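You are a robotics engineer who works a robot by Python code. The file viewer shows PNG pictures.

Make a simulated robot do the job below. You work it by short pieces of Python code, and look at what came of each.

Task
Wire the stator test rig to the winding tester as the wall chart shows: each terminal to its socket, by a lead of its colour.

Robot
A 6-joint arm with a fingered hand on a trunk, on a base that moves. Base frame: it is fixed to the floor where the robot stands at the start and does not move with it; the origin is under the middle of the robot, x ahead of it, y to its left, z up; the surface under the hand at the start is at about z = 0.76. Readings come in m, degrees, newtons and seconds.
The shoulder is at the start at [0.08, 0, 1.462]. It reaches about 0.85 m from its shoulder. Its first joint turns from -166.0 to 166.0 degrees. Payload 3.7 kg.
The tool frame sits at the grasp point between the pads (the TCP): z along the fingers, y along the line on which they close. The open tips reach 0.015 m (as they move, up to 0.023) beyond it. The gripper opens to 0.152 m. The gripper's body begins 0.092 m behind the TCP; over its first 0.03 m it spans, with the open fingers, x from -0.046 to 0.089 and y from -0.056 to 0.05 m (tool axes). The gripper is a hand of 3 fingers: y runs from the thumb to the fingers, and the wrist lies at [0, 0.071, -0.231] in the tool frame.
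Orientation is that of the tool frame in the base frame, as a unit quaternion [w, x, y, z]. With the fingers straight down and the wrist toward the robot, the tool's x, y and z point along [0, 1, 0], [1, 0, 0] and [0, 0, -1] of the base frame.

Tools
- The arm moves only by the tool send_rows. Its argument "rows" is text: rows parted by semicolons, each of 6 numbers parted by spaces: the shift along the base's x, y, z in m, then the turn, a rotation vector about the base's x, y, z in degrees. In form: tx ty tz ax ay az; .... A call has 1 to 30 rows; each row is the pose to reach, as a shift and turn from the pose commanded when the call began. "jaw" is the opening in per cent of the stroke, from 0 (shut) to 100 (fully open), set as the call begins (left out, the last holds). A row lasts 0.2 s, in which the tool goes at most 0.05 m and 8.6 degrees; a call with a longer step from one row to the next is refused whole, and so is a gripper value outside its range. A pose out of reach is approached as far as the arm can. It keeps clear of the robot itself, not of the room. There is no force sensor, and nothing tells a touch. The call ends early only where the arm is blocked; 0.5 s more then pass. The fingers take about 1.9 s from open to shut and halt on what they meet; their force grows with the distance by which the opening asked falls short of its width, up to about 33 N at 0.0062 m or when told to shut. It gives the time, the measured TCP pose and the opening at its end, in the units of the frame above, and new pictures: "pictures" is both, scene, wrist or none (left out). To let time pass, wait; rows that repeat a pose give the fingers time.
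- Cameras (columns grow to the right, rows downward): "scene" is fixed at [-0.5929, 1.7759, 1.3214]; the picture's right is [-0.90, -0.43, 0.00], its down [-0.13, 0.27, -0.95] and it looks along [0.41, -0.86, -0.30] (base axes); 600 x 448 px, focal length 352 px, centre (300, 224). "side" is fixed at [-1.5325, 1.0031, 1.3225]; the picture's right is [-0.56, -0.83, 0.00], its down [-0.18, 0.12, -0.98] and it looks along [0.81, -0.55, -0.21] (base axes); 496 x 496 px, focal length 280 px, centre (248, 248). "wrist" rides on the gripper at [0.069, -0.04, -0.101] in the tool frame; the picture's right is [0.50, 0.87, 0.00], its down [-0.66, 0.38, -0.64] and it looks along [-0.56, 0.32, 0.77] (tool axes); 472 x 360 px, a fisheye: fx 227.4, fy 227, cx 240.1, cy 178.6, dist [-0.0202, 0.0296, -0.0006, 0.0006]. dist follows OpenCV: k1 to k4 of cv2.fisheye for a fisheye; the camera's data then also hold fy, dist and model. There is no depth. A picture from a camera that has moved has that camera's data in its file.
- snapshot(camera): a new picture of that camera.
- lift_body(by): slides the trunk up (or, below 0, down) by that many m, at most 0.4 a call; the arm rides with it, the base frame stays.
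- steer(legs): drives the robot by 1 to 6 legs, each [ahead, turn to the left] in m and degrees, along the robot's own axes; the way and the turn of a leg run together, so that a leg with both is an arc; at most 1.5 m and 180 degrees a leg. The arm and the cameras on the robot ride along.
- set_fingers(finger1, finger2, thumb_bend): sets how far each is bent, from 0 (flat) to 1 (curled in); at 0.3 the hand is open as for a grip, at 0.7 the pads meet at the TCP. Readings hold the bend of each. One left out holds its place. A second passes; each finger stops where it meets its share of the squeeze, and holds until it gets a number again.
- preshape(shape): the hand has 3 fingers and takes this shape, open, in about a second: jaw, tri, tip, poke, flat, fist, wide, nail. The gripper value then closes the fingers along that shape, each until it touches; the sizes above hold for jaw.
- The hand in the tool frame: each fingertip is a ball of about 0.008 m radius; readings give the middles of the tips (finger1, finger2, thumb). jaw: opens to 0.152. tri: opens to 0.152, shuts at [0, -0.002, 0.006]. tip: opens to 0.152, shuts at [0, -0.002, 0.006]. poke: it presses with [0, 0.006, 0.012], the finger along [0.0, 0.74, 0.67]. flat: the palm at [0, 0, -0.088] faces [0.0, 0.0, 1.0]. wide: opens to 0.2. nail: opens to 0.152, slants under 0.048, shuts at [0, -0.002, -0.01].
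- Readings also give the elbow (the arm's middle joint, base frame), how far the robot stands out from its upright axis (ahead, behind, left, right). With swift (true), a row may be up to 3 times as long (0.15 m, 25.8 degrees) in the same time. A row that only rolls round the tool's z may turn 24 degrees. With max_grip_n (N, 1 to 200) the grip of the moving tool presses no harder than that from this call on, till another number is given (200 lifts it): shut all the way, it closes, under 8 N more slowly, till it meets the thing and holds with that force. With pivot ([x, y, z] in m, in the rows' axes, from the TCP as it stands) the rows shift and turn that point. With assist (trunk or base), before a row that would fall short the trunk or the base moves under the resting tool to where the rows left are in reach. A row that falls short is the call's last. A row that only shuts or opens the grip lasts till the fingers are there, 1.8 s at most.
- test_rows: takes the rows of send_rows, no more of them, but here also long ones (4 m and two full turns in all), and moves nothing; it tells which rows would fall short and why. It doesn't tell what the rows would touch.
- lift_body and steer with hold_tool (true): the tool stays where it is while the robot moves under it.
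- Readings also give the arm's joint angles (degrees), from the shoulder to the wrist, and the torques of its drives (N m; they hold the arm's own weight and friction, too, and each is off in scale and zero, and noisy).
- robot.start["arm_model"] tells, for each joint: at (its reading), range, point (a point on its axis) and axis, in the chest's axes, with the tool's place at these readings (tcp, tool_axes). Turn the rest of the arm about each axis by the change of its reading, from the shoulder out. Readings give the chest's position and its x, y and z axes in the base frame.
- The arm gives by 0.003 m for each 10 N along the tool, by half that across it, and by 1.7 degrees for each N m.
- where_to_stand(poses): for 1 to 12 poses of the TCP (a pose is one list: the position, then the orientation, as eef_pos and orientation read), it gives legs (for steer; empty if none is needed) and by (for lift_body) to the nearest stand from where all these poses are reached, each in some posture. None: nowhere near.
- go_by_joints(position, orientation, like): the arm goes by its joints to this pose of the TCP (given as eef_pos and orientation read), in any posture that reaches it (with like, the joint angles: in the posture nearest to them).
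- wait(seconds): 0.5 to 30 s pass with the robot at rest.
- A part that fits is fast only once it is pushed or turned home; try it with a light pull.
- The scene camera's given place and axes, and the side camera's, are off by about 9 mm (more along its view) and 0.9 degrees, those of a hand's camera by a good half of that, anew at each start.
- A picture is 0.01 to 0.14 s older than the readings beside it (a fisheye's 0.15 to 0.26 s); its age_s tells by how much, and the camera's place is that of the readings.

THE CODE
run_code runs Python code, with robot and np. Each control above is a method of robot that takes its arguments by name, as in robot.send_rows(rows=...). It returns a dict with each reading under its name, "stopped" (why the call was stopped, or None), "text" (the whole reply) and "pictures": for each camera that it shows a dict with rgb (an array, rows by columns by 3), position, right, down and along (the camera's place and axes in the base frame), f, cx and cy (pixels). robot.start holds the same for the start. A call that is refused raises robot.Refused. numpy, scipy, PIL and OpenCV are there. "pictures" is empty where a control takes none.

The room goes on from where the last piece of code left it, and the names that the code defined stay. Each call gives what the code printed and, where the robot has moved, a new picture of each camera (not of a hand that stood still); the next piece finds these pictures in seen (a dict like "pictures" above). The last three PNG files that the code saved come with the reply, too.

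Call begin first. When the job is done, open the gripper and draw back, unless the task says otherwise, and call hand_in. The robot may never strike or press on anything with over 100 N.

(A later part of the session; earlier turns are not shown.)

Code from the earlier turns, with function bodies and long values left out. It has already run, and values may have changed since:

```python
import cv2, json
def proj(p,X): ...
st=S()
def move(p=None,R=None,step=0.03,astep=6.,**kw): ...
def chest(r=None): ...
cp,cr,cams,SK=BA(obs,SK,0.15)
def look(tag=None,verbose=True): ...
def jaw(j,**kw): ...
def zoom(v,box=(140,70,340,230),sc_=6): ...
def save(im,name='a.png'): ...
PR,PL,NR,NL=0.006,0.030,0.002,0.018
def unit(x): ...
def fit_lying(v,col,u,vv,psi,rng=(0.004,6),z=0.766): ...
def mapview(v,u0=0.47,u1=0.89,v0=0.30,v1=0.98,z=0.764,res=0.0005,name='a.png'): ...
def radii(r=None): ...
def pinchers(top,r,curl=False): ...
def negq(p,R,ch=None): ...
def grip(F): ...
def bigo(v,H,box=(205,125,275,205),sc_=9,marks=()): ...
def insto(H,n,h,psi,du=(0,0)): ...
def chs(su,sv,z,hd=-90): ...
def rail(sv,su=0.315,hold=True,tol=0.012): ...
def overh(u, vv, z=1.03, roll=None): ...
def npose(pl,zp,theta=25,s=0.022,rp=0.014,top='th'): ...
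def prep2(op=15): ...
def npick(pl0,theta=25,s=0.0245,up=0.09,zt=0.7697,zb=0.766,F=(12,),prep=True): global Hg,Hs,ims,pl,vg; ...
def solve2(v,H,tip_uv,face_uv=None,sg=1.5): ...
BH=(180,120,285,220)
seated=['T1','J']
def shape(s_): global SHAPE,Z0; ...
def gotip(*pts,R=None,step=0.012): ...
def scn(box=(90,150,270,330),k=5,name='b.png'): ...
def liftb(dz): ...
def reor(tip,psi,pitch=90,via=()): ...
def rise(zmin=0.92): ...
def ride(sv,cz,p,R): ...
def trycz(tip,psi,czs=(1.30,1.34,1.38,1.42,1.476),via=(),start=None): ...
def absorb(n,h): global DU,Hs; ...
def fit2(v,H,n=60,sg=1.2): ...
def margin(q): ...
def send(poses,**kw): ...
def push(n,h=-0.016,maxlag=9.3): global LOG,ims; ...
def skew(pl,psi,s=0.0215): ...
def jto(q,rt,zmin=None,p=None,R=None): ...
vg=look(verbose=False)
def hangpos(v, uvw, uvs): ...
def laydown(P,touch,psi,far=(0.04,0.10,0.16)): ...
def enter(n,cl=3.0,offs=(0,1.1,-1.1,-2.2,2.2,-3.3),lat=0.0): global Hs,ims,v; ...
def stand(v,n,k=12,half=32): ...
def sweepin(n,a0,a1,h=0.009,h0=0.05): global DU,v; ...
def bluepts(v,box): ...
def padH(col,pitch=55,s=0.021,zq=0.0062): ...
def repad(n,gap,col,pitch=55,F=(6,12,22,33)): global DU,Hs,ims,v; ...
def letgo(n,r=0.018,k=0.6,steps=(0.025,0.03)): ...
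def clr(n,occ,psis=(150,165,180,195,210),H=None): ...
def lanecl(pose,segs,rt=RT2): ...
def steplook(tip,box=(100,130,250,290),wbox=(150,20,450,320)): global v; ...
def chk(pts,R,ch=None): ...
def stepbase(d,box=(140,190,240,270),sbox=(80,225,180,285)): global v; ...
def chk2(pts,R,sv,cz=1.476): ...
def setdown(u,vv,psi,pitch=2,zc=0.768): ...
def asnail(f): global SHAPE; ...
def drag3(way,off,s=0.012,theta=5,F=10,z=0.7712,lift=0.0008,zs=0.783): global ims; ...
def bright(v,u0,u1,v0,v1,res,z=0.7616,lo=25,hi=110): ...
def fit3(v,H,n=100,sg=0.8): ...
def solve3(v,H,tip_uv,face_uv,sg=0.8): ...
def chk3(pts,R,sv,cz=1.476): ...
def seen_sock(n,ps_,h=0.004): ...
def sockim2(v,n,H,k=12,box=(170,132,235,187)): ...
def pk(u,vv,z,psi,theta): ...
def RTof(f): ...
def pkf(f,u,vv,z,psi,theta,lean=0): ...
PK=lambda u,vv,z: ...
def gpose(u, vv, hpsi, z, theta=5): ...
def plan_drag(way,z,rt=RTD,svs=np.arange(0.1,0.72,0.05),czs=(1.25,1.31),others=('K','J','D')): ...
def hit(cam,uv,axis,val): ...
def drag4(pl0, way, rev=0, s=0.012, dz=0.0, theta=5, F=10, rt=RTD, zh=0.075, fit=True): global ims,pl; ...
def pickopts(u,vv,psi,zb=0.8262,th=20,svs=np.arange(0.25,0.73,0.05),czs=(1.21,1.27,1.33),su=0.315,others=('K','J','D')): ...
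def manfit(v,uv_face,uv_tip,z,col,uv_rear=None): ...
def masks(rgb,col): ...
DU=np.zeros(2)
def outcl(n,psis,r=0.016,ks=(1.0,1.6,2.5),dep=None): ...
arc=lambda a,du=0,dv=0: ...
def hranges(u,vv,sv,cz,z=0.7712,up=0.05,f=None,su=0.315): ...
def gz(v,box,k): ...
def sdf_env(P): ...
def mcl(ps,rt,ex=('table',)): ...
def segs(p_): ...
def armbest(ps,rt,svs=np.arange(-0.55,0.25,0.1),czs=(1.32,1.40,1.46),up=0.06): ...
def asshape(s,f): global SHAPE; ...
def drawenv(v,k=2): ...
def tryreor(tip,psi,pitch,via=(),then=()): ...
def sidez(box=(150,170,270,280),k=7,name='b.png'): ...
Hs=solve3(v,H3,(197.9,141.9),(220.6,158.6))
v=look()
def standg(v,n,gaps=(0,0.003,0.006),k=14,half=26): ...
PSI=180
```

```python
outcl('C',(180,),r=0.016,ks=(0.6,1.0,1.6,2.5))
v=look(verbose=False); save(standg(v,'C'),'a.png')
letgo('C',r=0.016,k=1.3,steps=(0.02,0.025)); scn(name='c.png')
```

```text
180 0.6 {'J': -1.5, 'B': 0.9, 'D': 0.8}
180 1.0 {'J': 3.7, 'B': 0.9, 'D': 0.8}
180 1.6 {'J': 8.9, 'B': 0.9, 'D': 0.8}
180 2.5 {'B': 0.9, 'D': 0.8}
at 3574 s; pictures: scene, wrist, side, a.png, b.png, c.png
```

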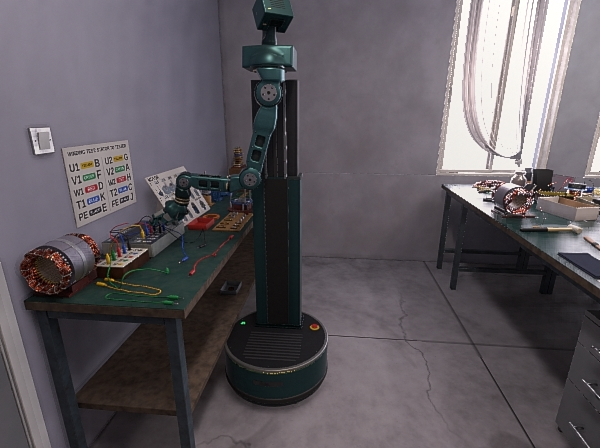

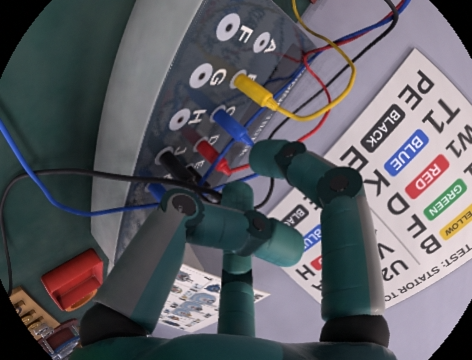

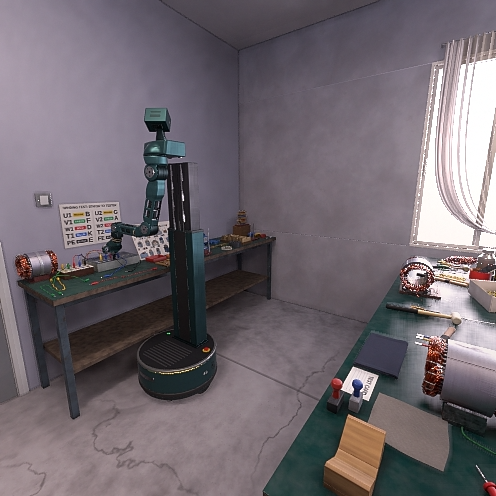

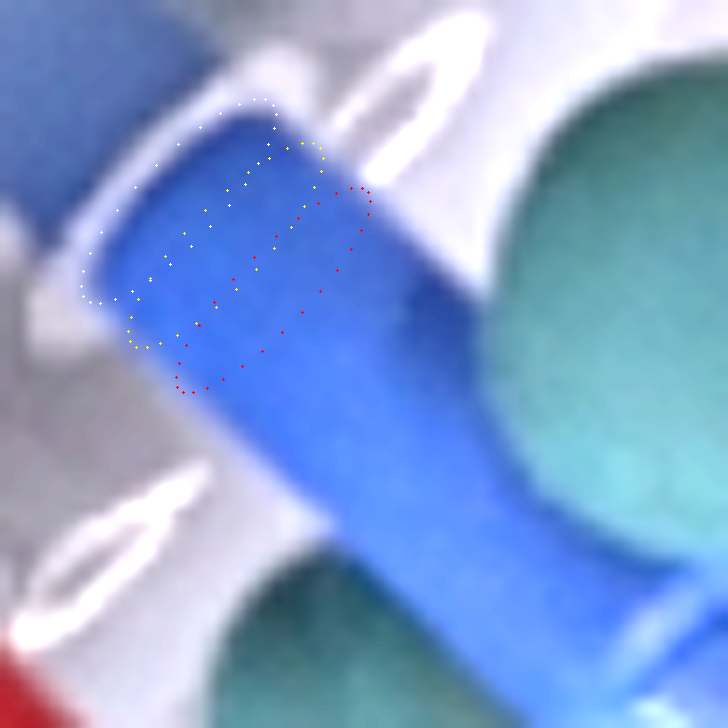

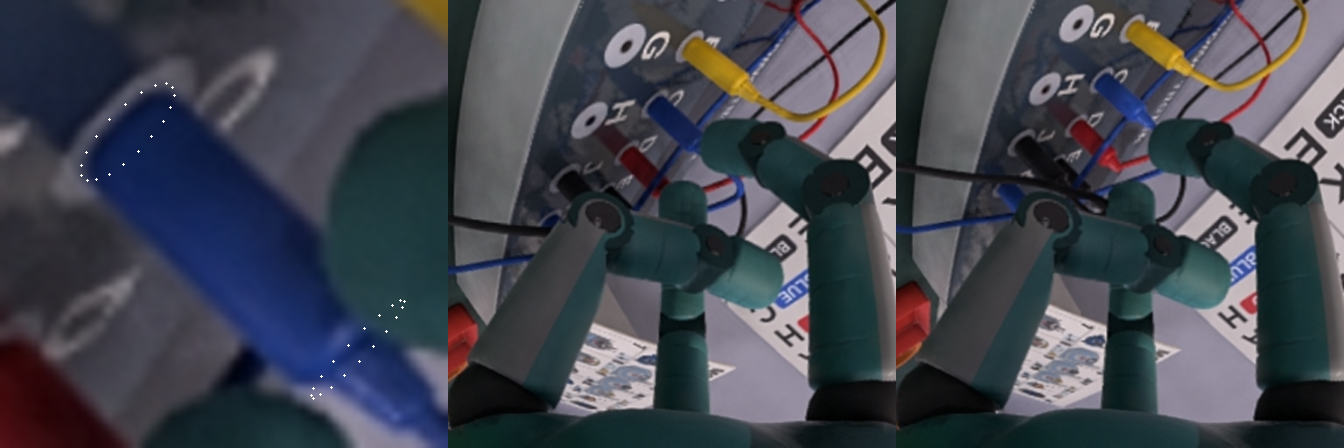

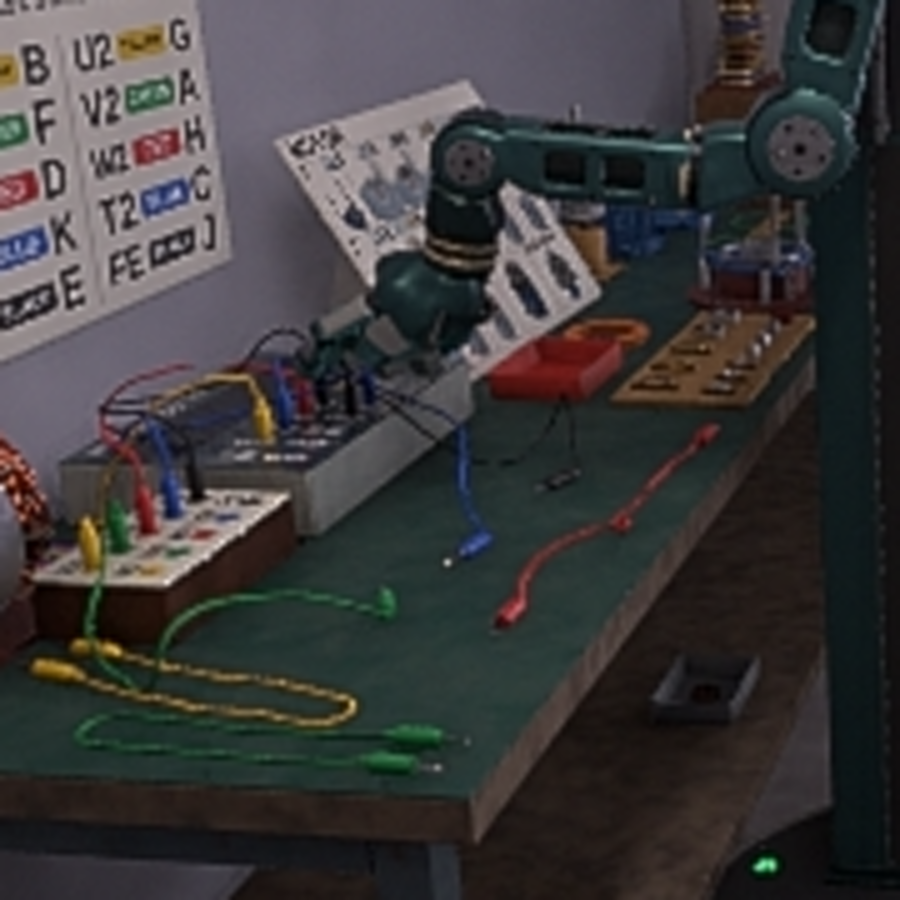

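```python
d=unit(-st.R[:,2]*[1,1,1.5]); move(st.p+d*0.04,step=0.008); v=look(); a=zoom(v,(0,20,320,300),3)
move(st.p+d*0.03,step=0.01); rise(0.96)
shape('jaw'); jaw(100); vo=overh(0.74,0.50,1.08,0)
save(a,'c.png'); save(bright(vo,0.70,0.92,0.36,0.58,0.00022,z=0.86,lo=10,hi=200),'b.png'); mapview(vo,0.50,0.80,0.35,0.78,res=0.0004)
```

```text
loc n=9 med px 0.05 true-cmd mm [ 0.2 -0.   0.1] deg [-0.08  0.11  0.01] true-read [ 0.4 -0.2  0.8]
loc n=12 med px 0.02 true-cmd mm [ 0.5  1.2 -0.1] deg [0.1  0.32 0.03] true-read [-0.8  0.4 -0.2]
at 3585 s; pictures: scene, wrist, side, c.png, b.png, a.png
```

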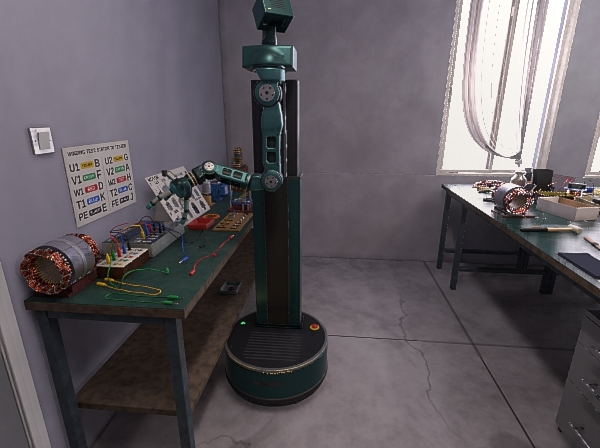

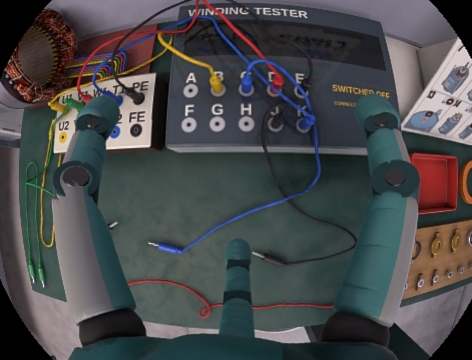

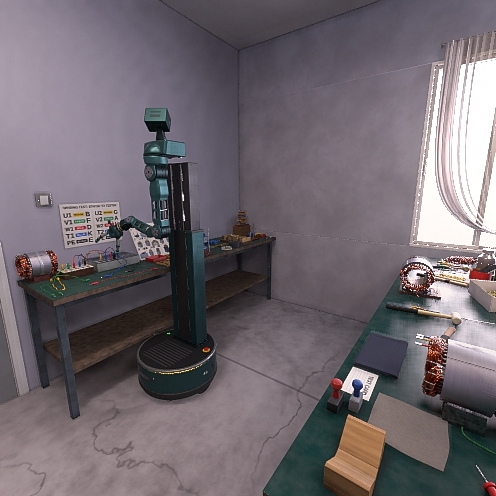

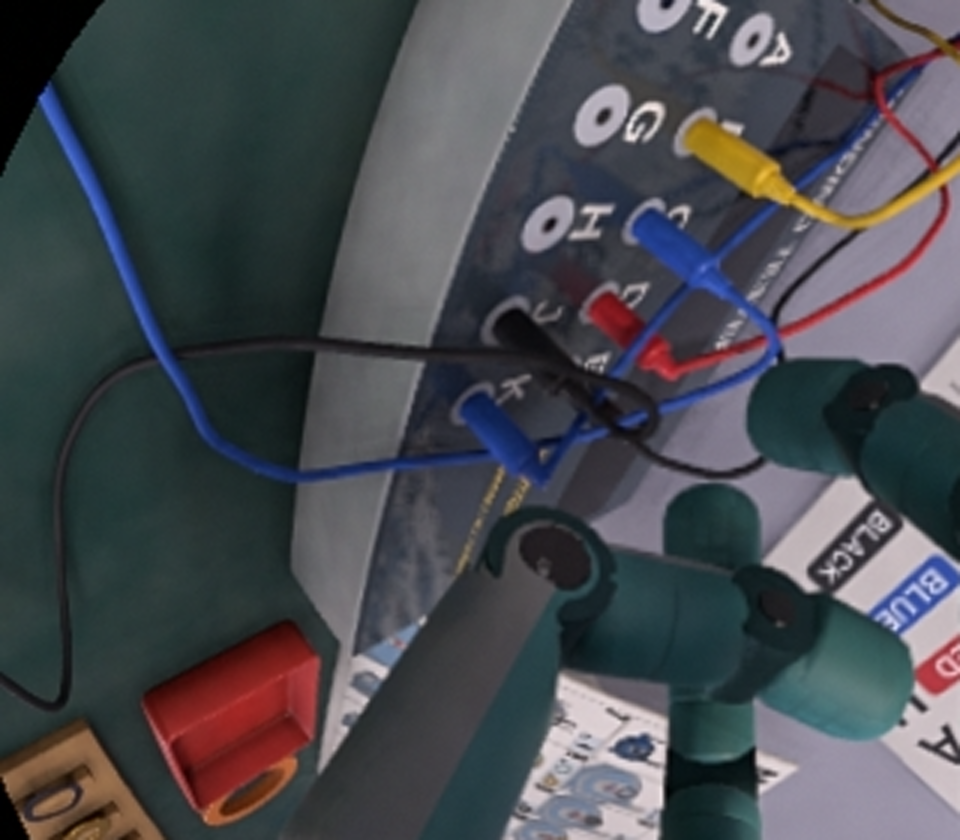

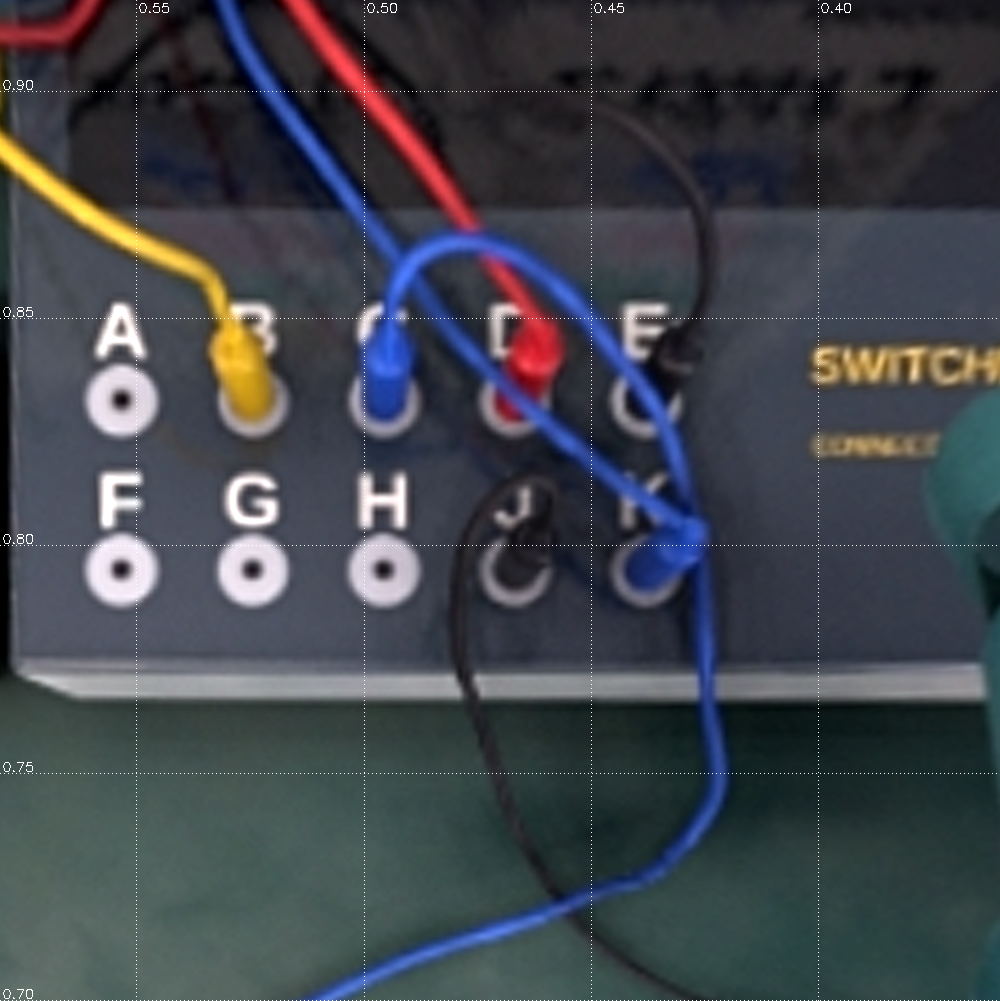

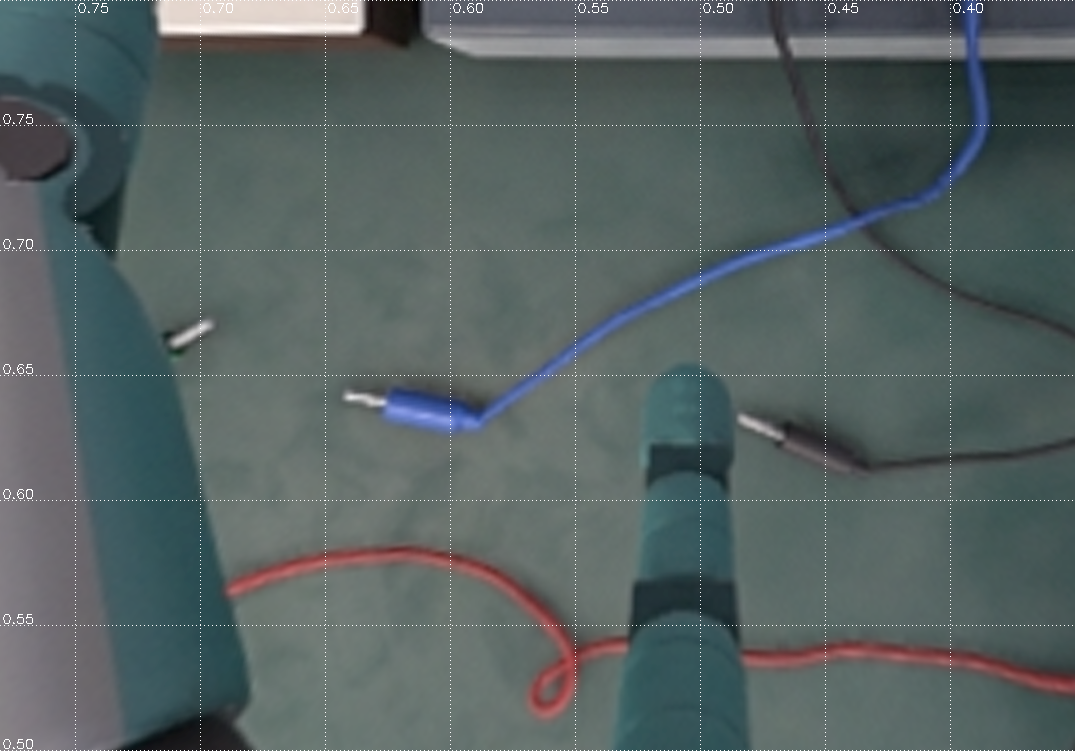

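```python
pl=fit_lying(vo,'blue',0.6385,0.625,80,rng=(0.004,8)); print(pl['b'],pl['psi'],pl['score'])
ps=npose(pl,0.7697,21,0.021)
for cz in (1.28,1.34,1.40):
    q=negq(*ps,chs(0.315,0.418,cz,90)); q2=negq(ps[0]+[0,0,0.11],ps[1],chs(0.315,0.418,cz,90)); print(cz,None if q is None else (round(margin(q)),q.round()),None if q2 is None else round(margin(q2)))
prep2(); ride(0.42,1.35,*npose(pl,0.89,21,0.021)); npick(pl,theta=21,s=0.022,up=0.10,zt=0.7697); print(Hs['x'].round(1))
```

```text
[0.63941021 0.62360456 0.766     ] 79.6826435186552 43.938140869140625
1.28 (37, array([ 81.,   0.,   0., 100.,  57., -78., 109.])) 23
1.34 (43, array([ 81.,   1.,   0.,  87.,  60., -72.,  97.])) 31
1.4 (49, array([ 81.,   4.,   0.,  69.,  65., -65.,  84.])) 38
{'margin': np.float64(31.9), 'jump': np.float64(3.6), 'q': array([ 82.,   1.,   0.,  84.,  61., -71.,  95.]), 'cl': {'arm': (0.142, 'table'), 'fing': (0.002, 'table'), 'body': (0.07, 'tester')}}
plug [0.6403 0.6249 0.766 ] 78.1 23 nf 0
offset [-0.4 -1.4 -0.7] plug [0.64   0.6235 0.766 ] 77.1 25
lag 0.2 torque -0.5
 close 8 [(14.0, -7.4), (14.0, -8.1)]
on table [-3.9  0.4 22.4 69.   0.6] 25
[(12.9, -1.1), (11.8, -0.4), (-29.1, -41.5)]
held [-12.5   0.   27.9  61.8   1.4] 22 [(12.9, -1.1), (11.8, -0.4)]
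[-12.5   0.   27.9  61.8   1.4]
at 3619 s; pictures: scene, wrist, side, b.png, a.png
```

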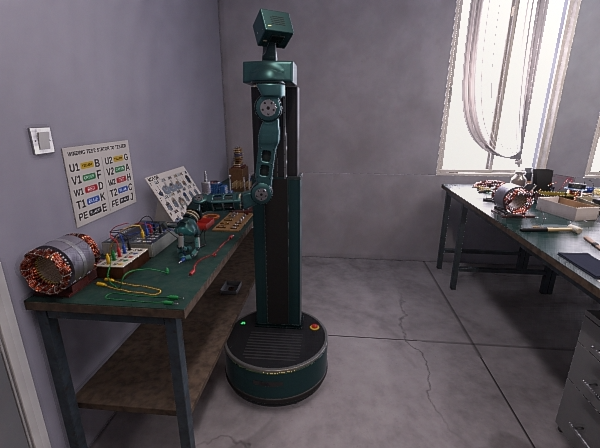

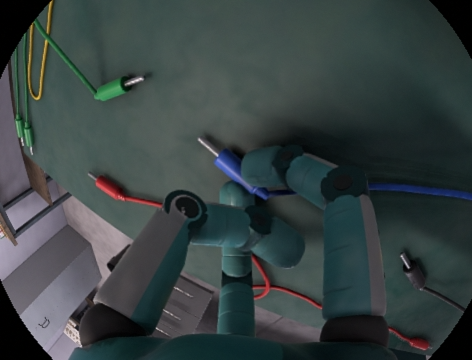

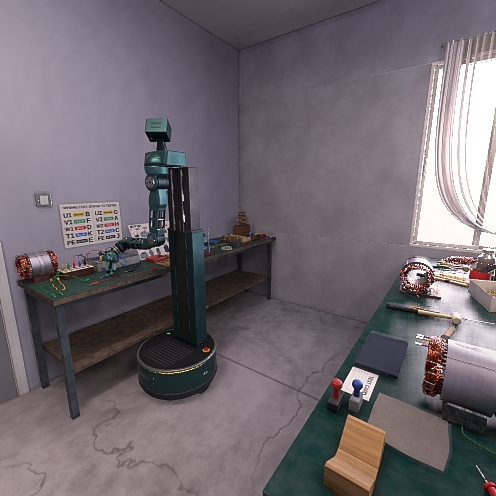

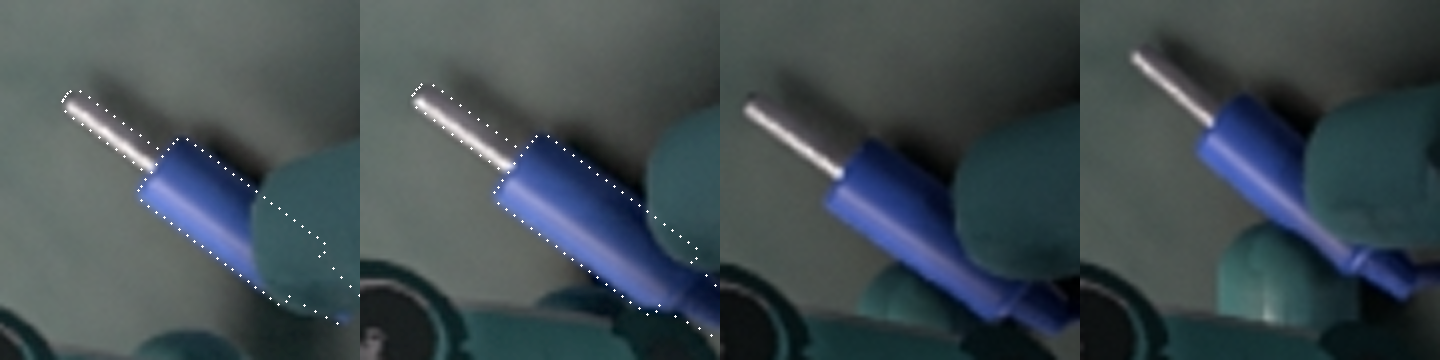

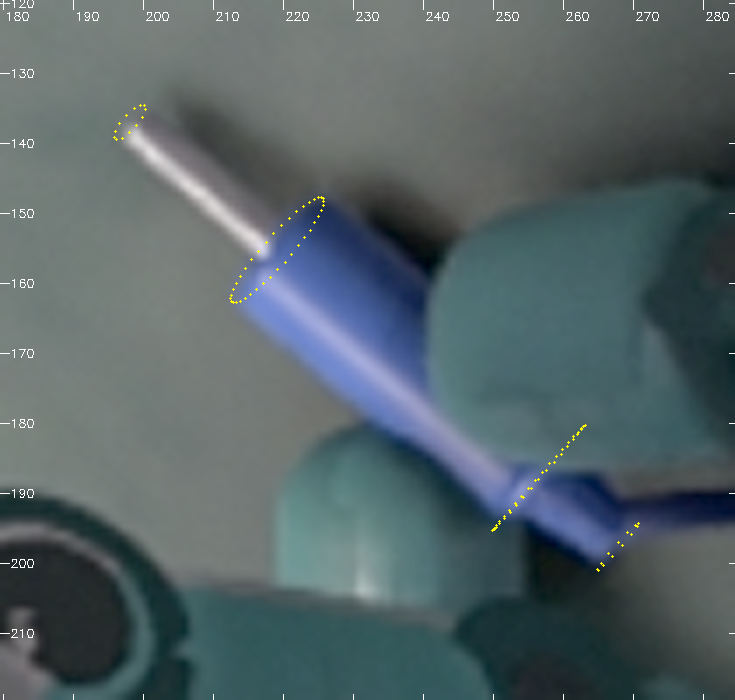

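```python
Hs=solve2(vg,Hs,(198.3,137.5),(219.3,155.5))
gotip((0.65,0.62,0.83),(0.66,0.57,0.88),step=0.01); liftb(1.477-chest()[0][2])
print(tryreor((0.74,0.47,1.12),50,0),tryreor((0.78,0.47,1.17),45,0))
reor((0.74,0.47,1.12),50,0); v=look(); save(zoom(v,(0,0,472,360),2),'a.png'); scn((90,120,270,300))
```

```text
held [-12.6  -0.   27.8  61.5   1. ]
[0.66 0.57 0.88] [ 96.   3.   0. 110.  60. -95. 114.] [(12.9, -1.1), (11.8, -0.4)]
chest 1.479 [0.66  0.572 1.005] [(12.9, -1.1), (11.8, -0.4)]
{'margin': np.float64(18.8), 'jump': np.float64(1.9), 'q': array([111.,  11.,   0., 120.,  63., -92., 136.]), 'cl': {'arm': (0.33, 'wall'), 'fing': (0.226, 'tester'), 'body': (0.211, 'wall')}} {'margin': np.float64(20.5), 'jump': np.float64(2.6), 'q': array([108.,  19.,   0., 120.,  57., -91., 146.]), 'cl': {'arm': (0.309, 'wall'), 'fing': (0.227, 'wall'), 'body': (0.179, 'wall')}}
[0.74 0.47 1.12] [111.  11.   0. 120.  63. -92. 136.] [(12.9, -1.1), (11.8, -0.4)]
loc n=17 med px 0.03 true-cmd mm [-0.1 -0.8  0.1] deg [0.01 0.1  0.07] true-read [-0.  -0.2 -0.8]
at 3628 s; pictures: scene, wrist, side, a.png, b.png
```

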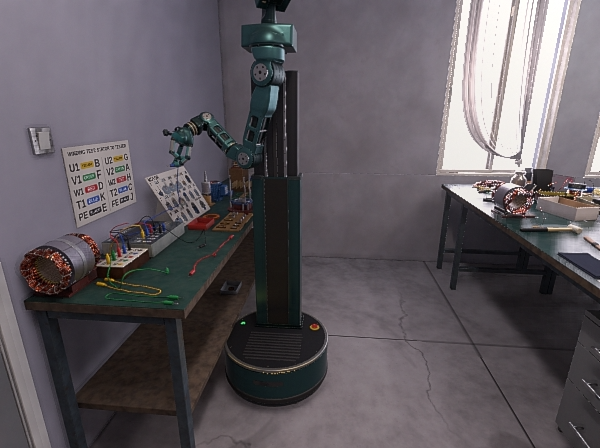

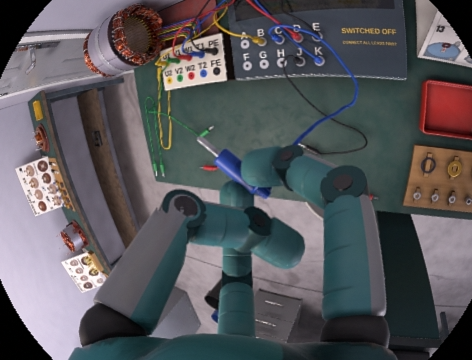

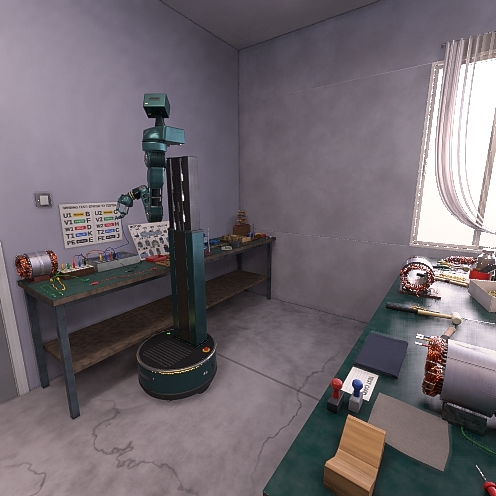

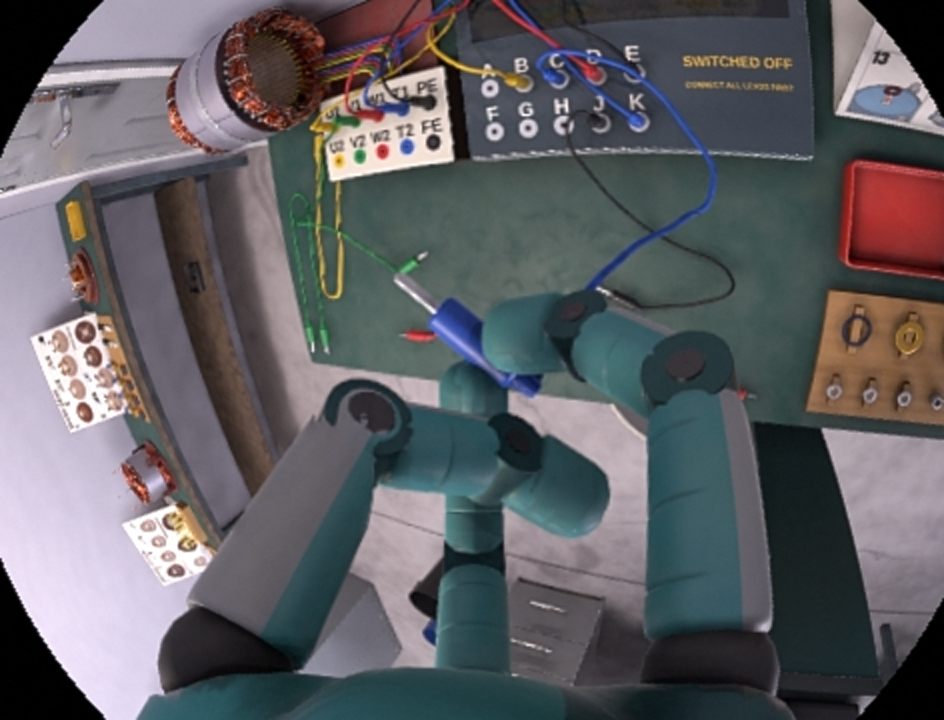

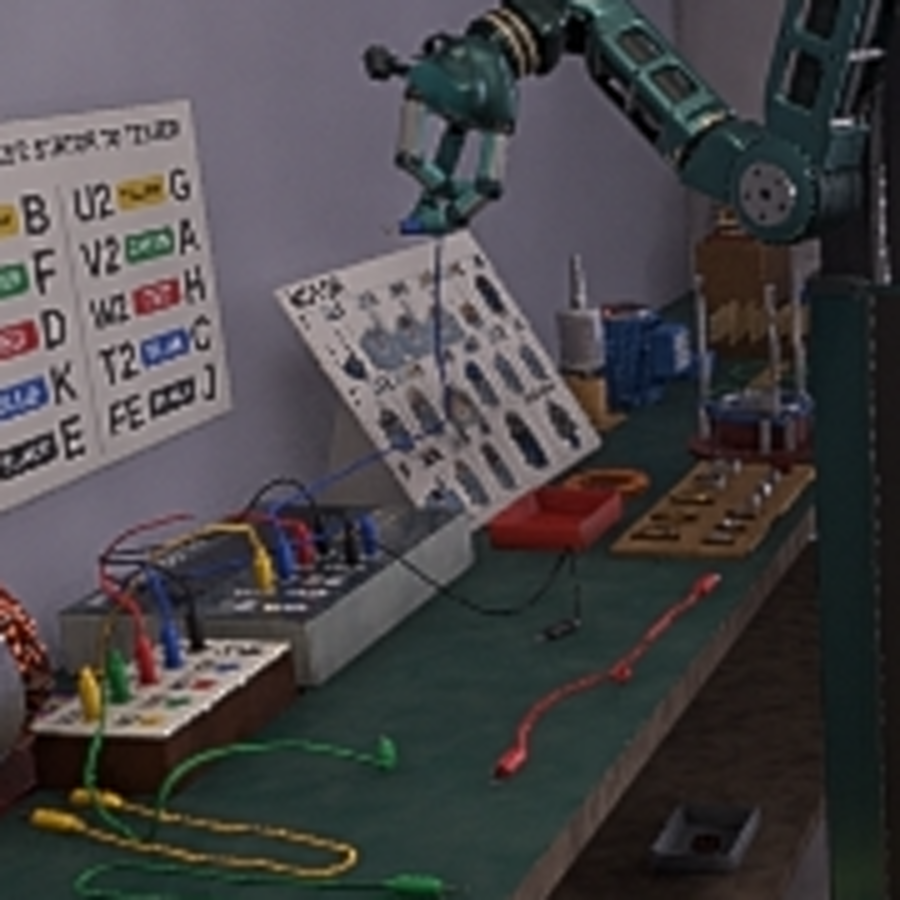

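```python
reor((0.80,0.50,1.16),35,0)
rail(0.58)
print(tryreor((0.90,0.54,1.215),20,0,then=[(0.94,0.57,1.21),(0.95,0.61,1.11),(0.95,0.62,1.05)]))
reor((0.90,0.54,1.215),20,0); gotip((0.94,0.57,1.21),step=0.007); scn((70,100,250,280),name='a.png')
gotip((0.95,0.61,1.11),(0.95,0.62,1.05),step=0.008); scn((70,120,250,300))
```

```text
[0.8  0.5  1.16] [ 98.  16.   0. 123.  42. -81. 154.] [(12.9, -1.1), (11.8, -0.4)]
base {'u': 0.313, 'v': 0.501, 'hd': 90.1, 'su': 0.312, 'sv': 0.581, 'z': 1.478}
{'margin': np.float64(9.2), 'jump': np.float64(3.2), 'q': array([ 95.,  27.,   0.,  78.,  36., -45., 144.]), 'cl': {'arm': (0.19, 'wall'), 'fing': (0.065, 'wall'), 'body': (0.049, 'wall')}}
[0.9   0.54  1.215] [107.  34.   0. 106.  36. -79. 158.] [(12.9, -1.1), (11.8, -0.4)]
[0.94 0.57 1.21] [102.  37.   0.  97.  32. -73. 158.] [(12.9, -1.1), (11.8, -0.4)]
[0.95 0.62 1.05] [ 95.  27.   0.  78.  36. -45. 144.] [(12.9, -1.1), (11.8, -0.4)]
at 3643 s; pictures: scene, wrist, side, a.png, b.png
```

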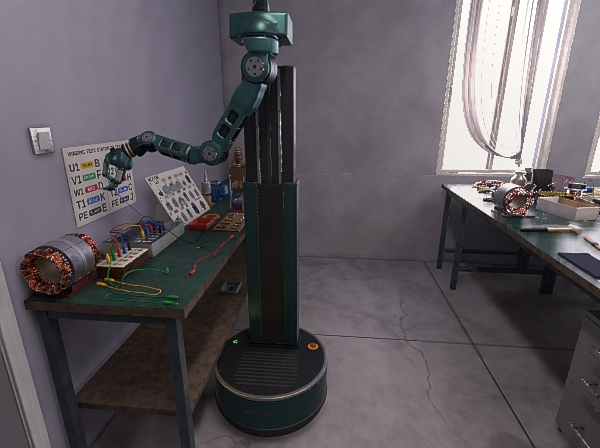

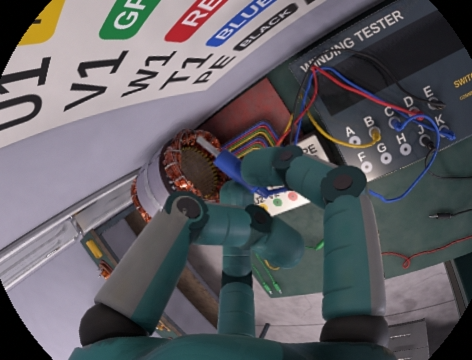

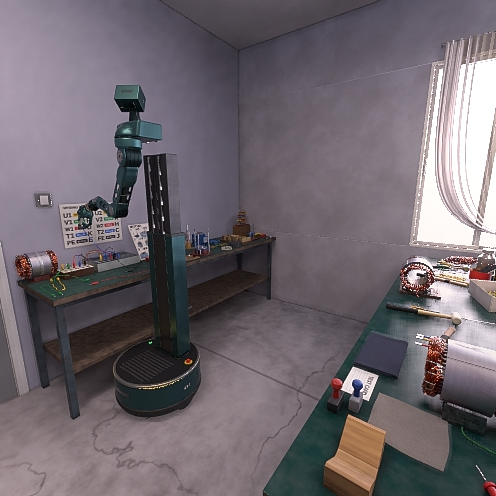

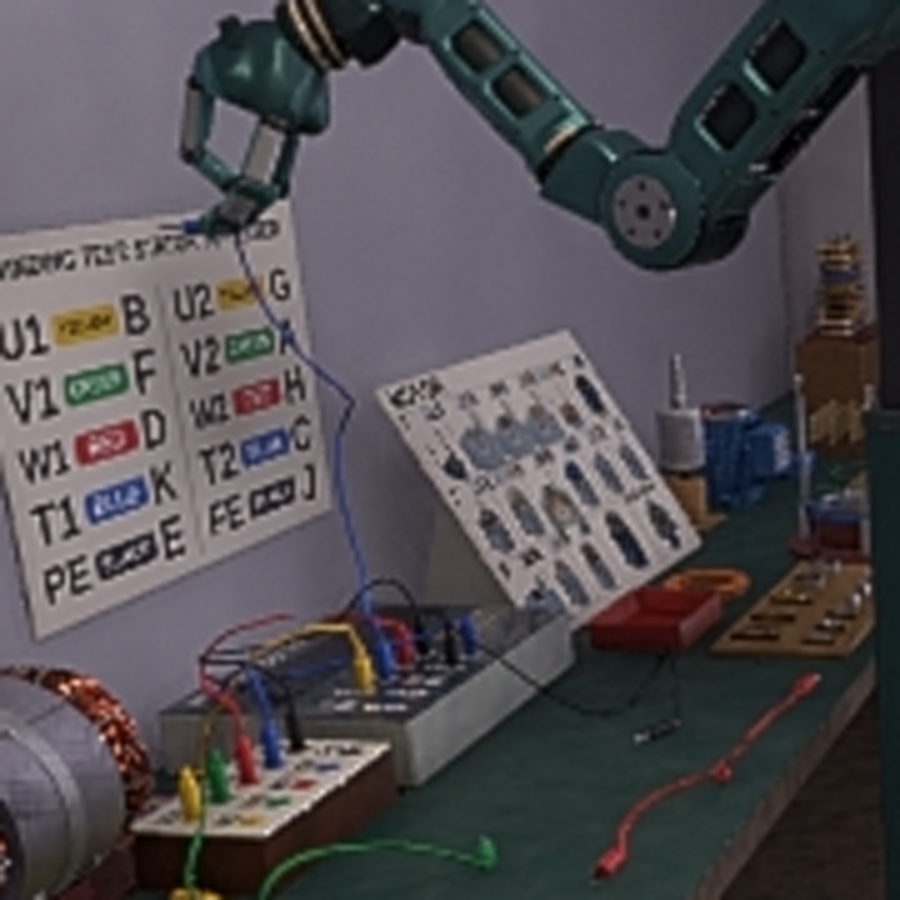

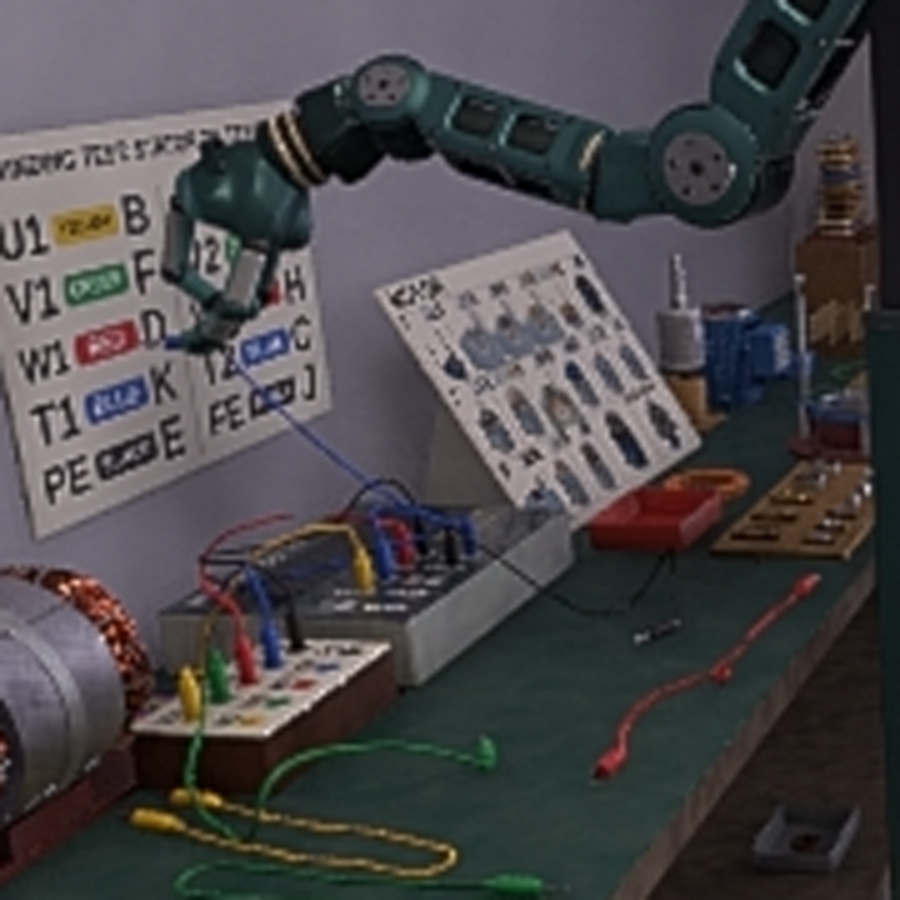

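```python
gotip((0.94,0.64,1.14),step=0.008)
print(tryreor((0.93,0.78,1.01),185,90,via=[(0.92,0.71,1.10)]))
liftb(-0.02)
reor((0.93,0.78,1.01),185,via=[(0.92,0.71,1.09)]); v=look(); save(zoom(v,(0,0,472,360),2),'a.png'); scn((50,130,230,310))
```

```text
[0.94 0.64 1.14] [ 93.  30.   0.  94.  26. -60. 159.] [(12.9, -1.1), (11.8, -0.4)]
{'margin': np.float64(16.2), 'jump': np.float64(4.9), 'q': array([ 67.,  34.,   0.,  65.,  -8., -79.,  20.]), 'cl': {'arm': (0.194, 'wall'), 'fing': (0.073, 'wall'), 'body': (0.055, 'wall')}}
chest 1.458 [0.941 0.64  1.119] [(12.9, -1.1), (11.8, -0.4)]
[0.93 0.78 1.01] [ 67.  34.   0.  69.  -8. -83.  20.] [(12.9, -1.1), (11.8, -0.4)]
loc n=0  true-cmd mm [-0.9  0.4  1.7] deg [ 0.01  0.   -0.25] true-read [0. 0. 0.]
at 3656 s; pictures: scene, wrist, side, a.png, b.png
```

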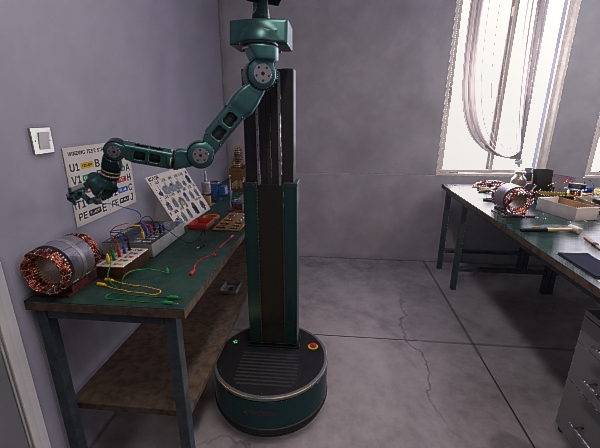

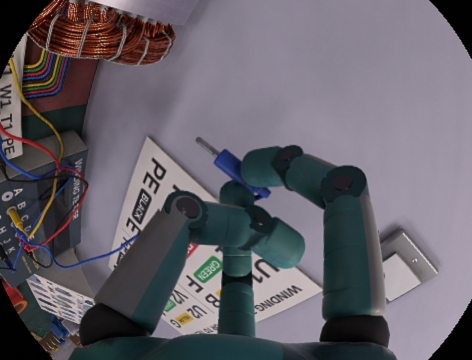

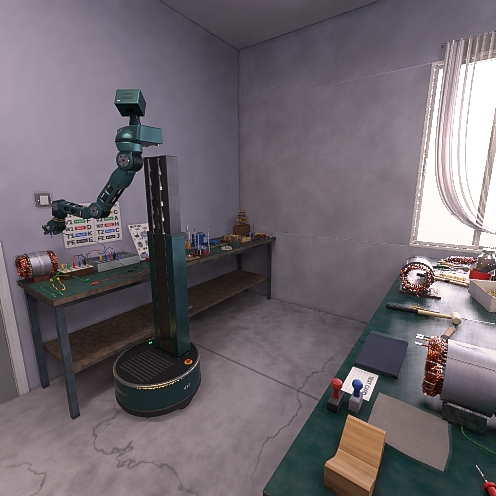

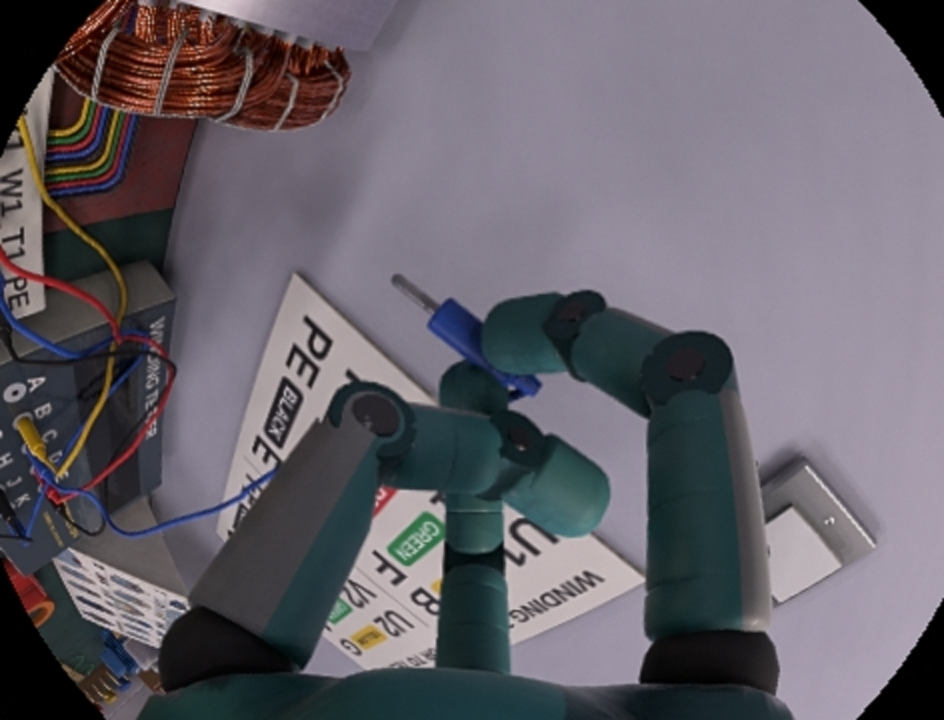

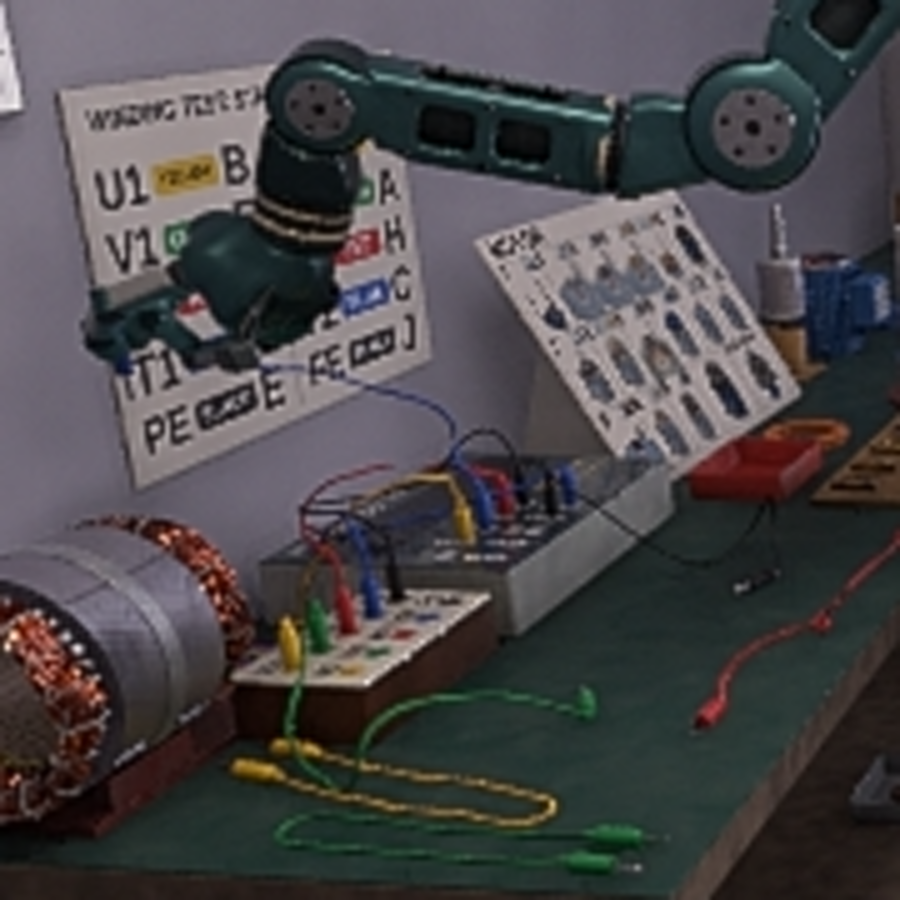

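```python
liftb(-0.05); gotip((0.945,0.74,0.94),(0.94,0.69,0.925),step=0.007); v=look(); scn((50,150,230,330),name='a.png')
H2=fit2(v,Hs); save(bigo(v,H2,BH,7),'b.png'); save(zoom(v,(0,0,472,360),2),'c.png')
```

```text
chest 1.41 [0.93  0.78  0.961] [(12.9, -1.1), (11.8, -0.4)]
[0.94  0.69  0.925] [ 78.  30.   0.  68.  -4. -77.   9.] [(12.9, -1.1), (11.8, -0.4)]
loc n=3 med px 0.04 true-cmd mm [-0.7  0.3  0.3] deg [ 0.01 -0.06 -0.16] true-read [-0.4 -0.2 -0.2]
held [-12.6  -0.   27.1  63.5   1.1] 19 [(12.9, -1.1), (11.8, -0.4)]
at 3661 s; pictures: scene, wrist, side, a.png, b.png, c.png
```

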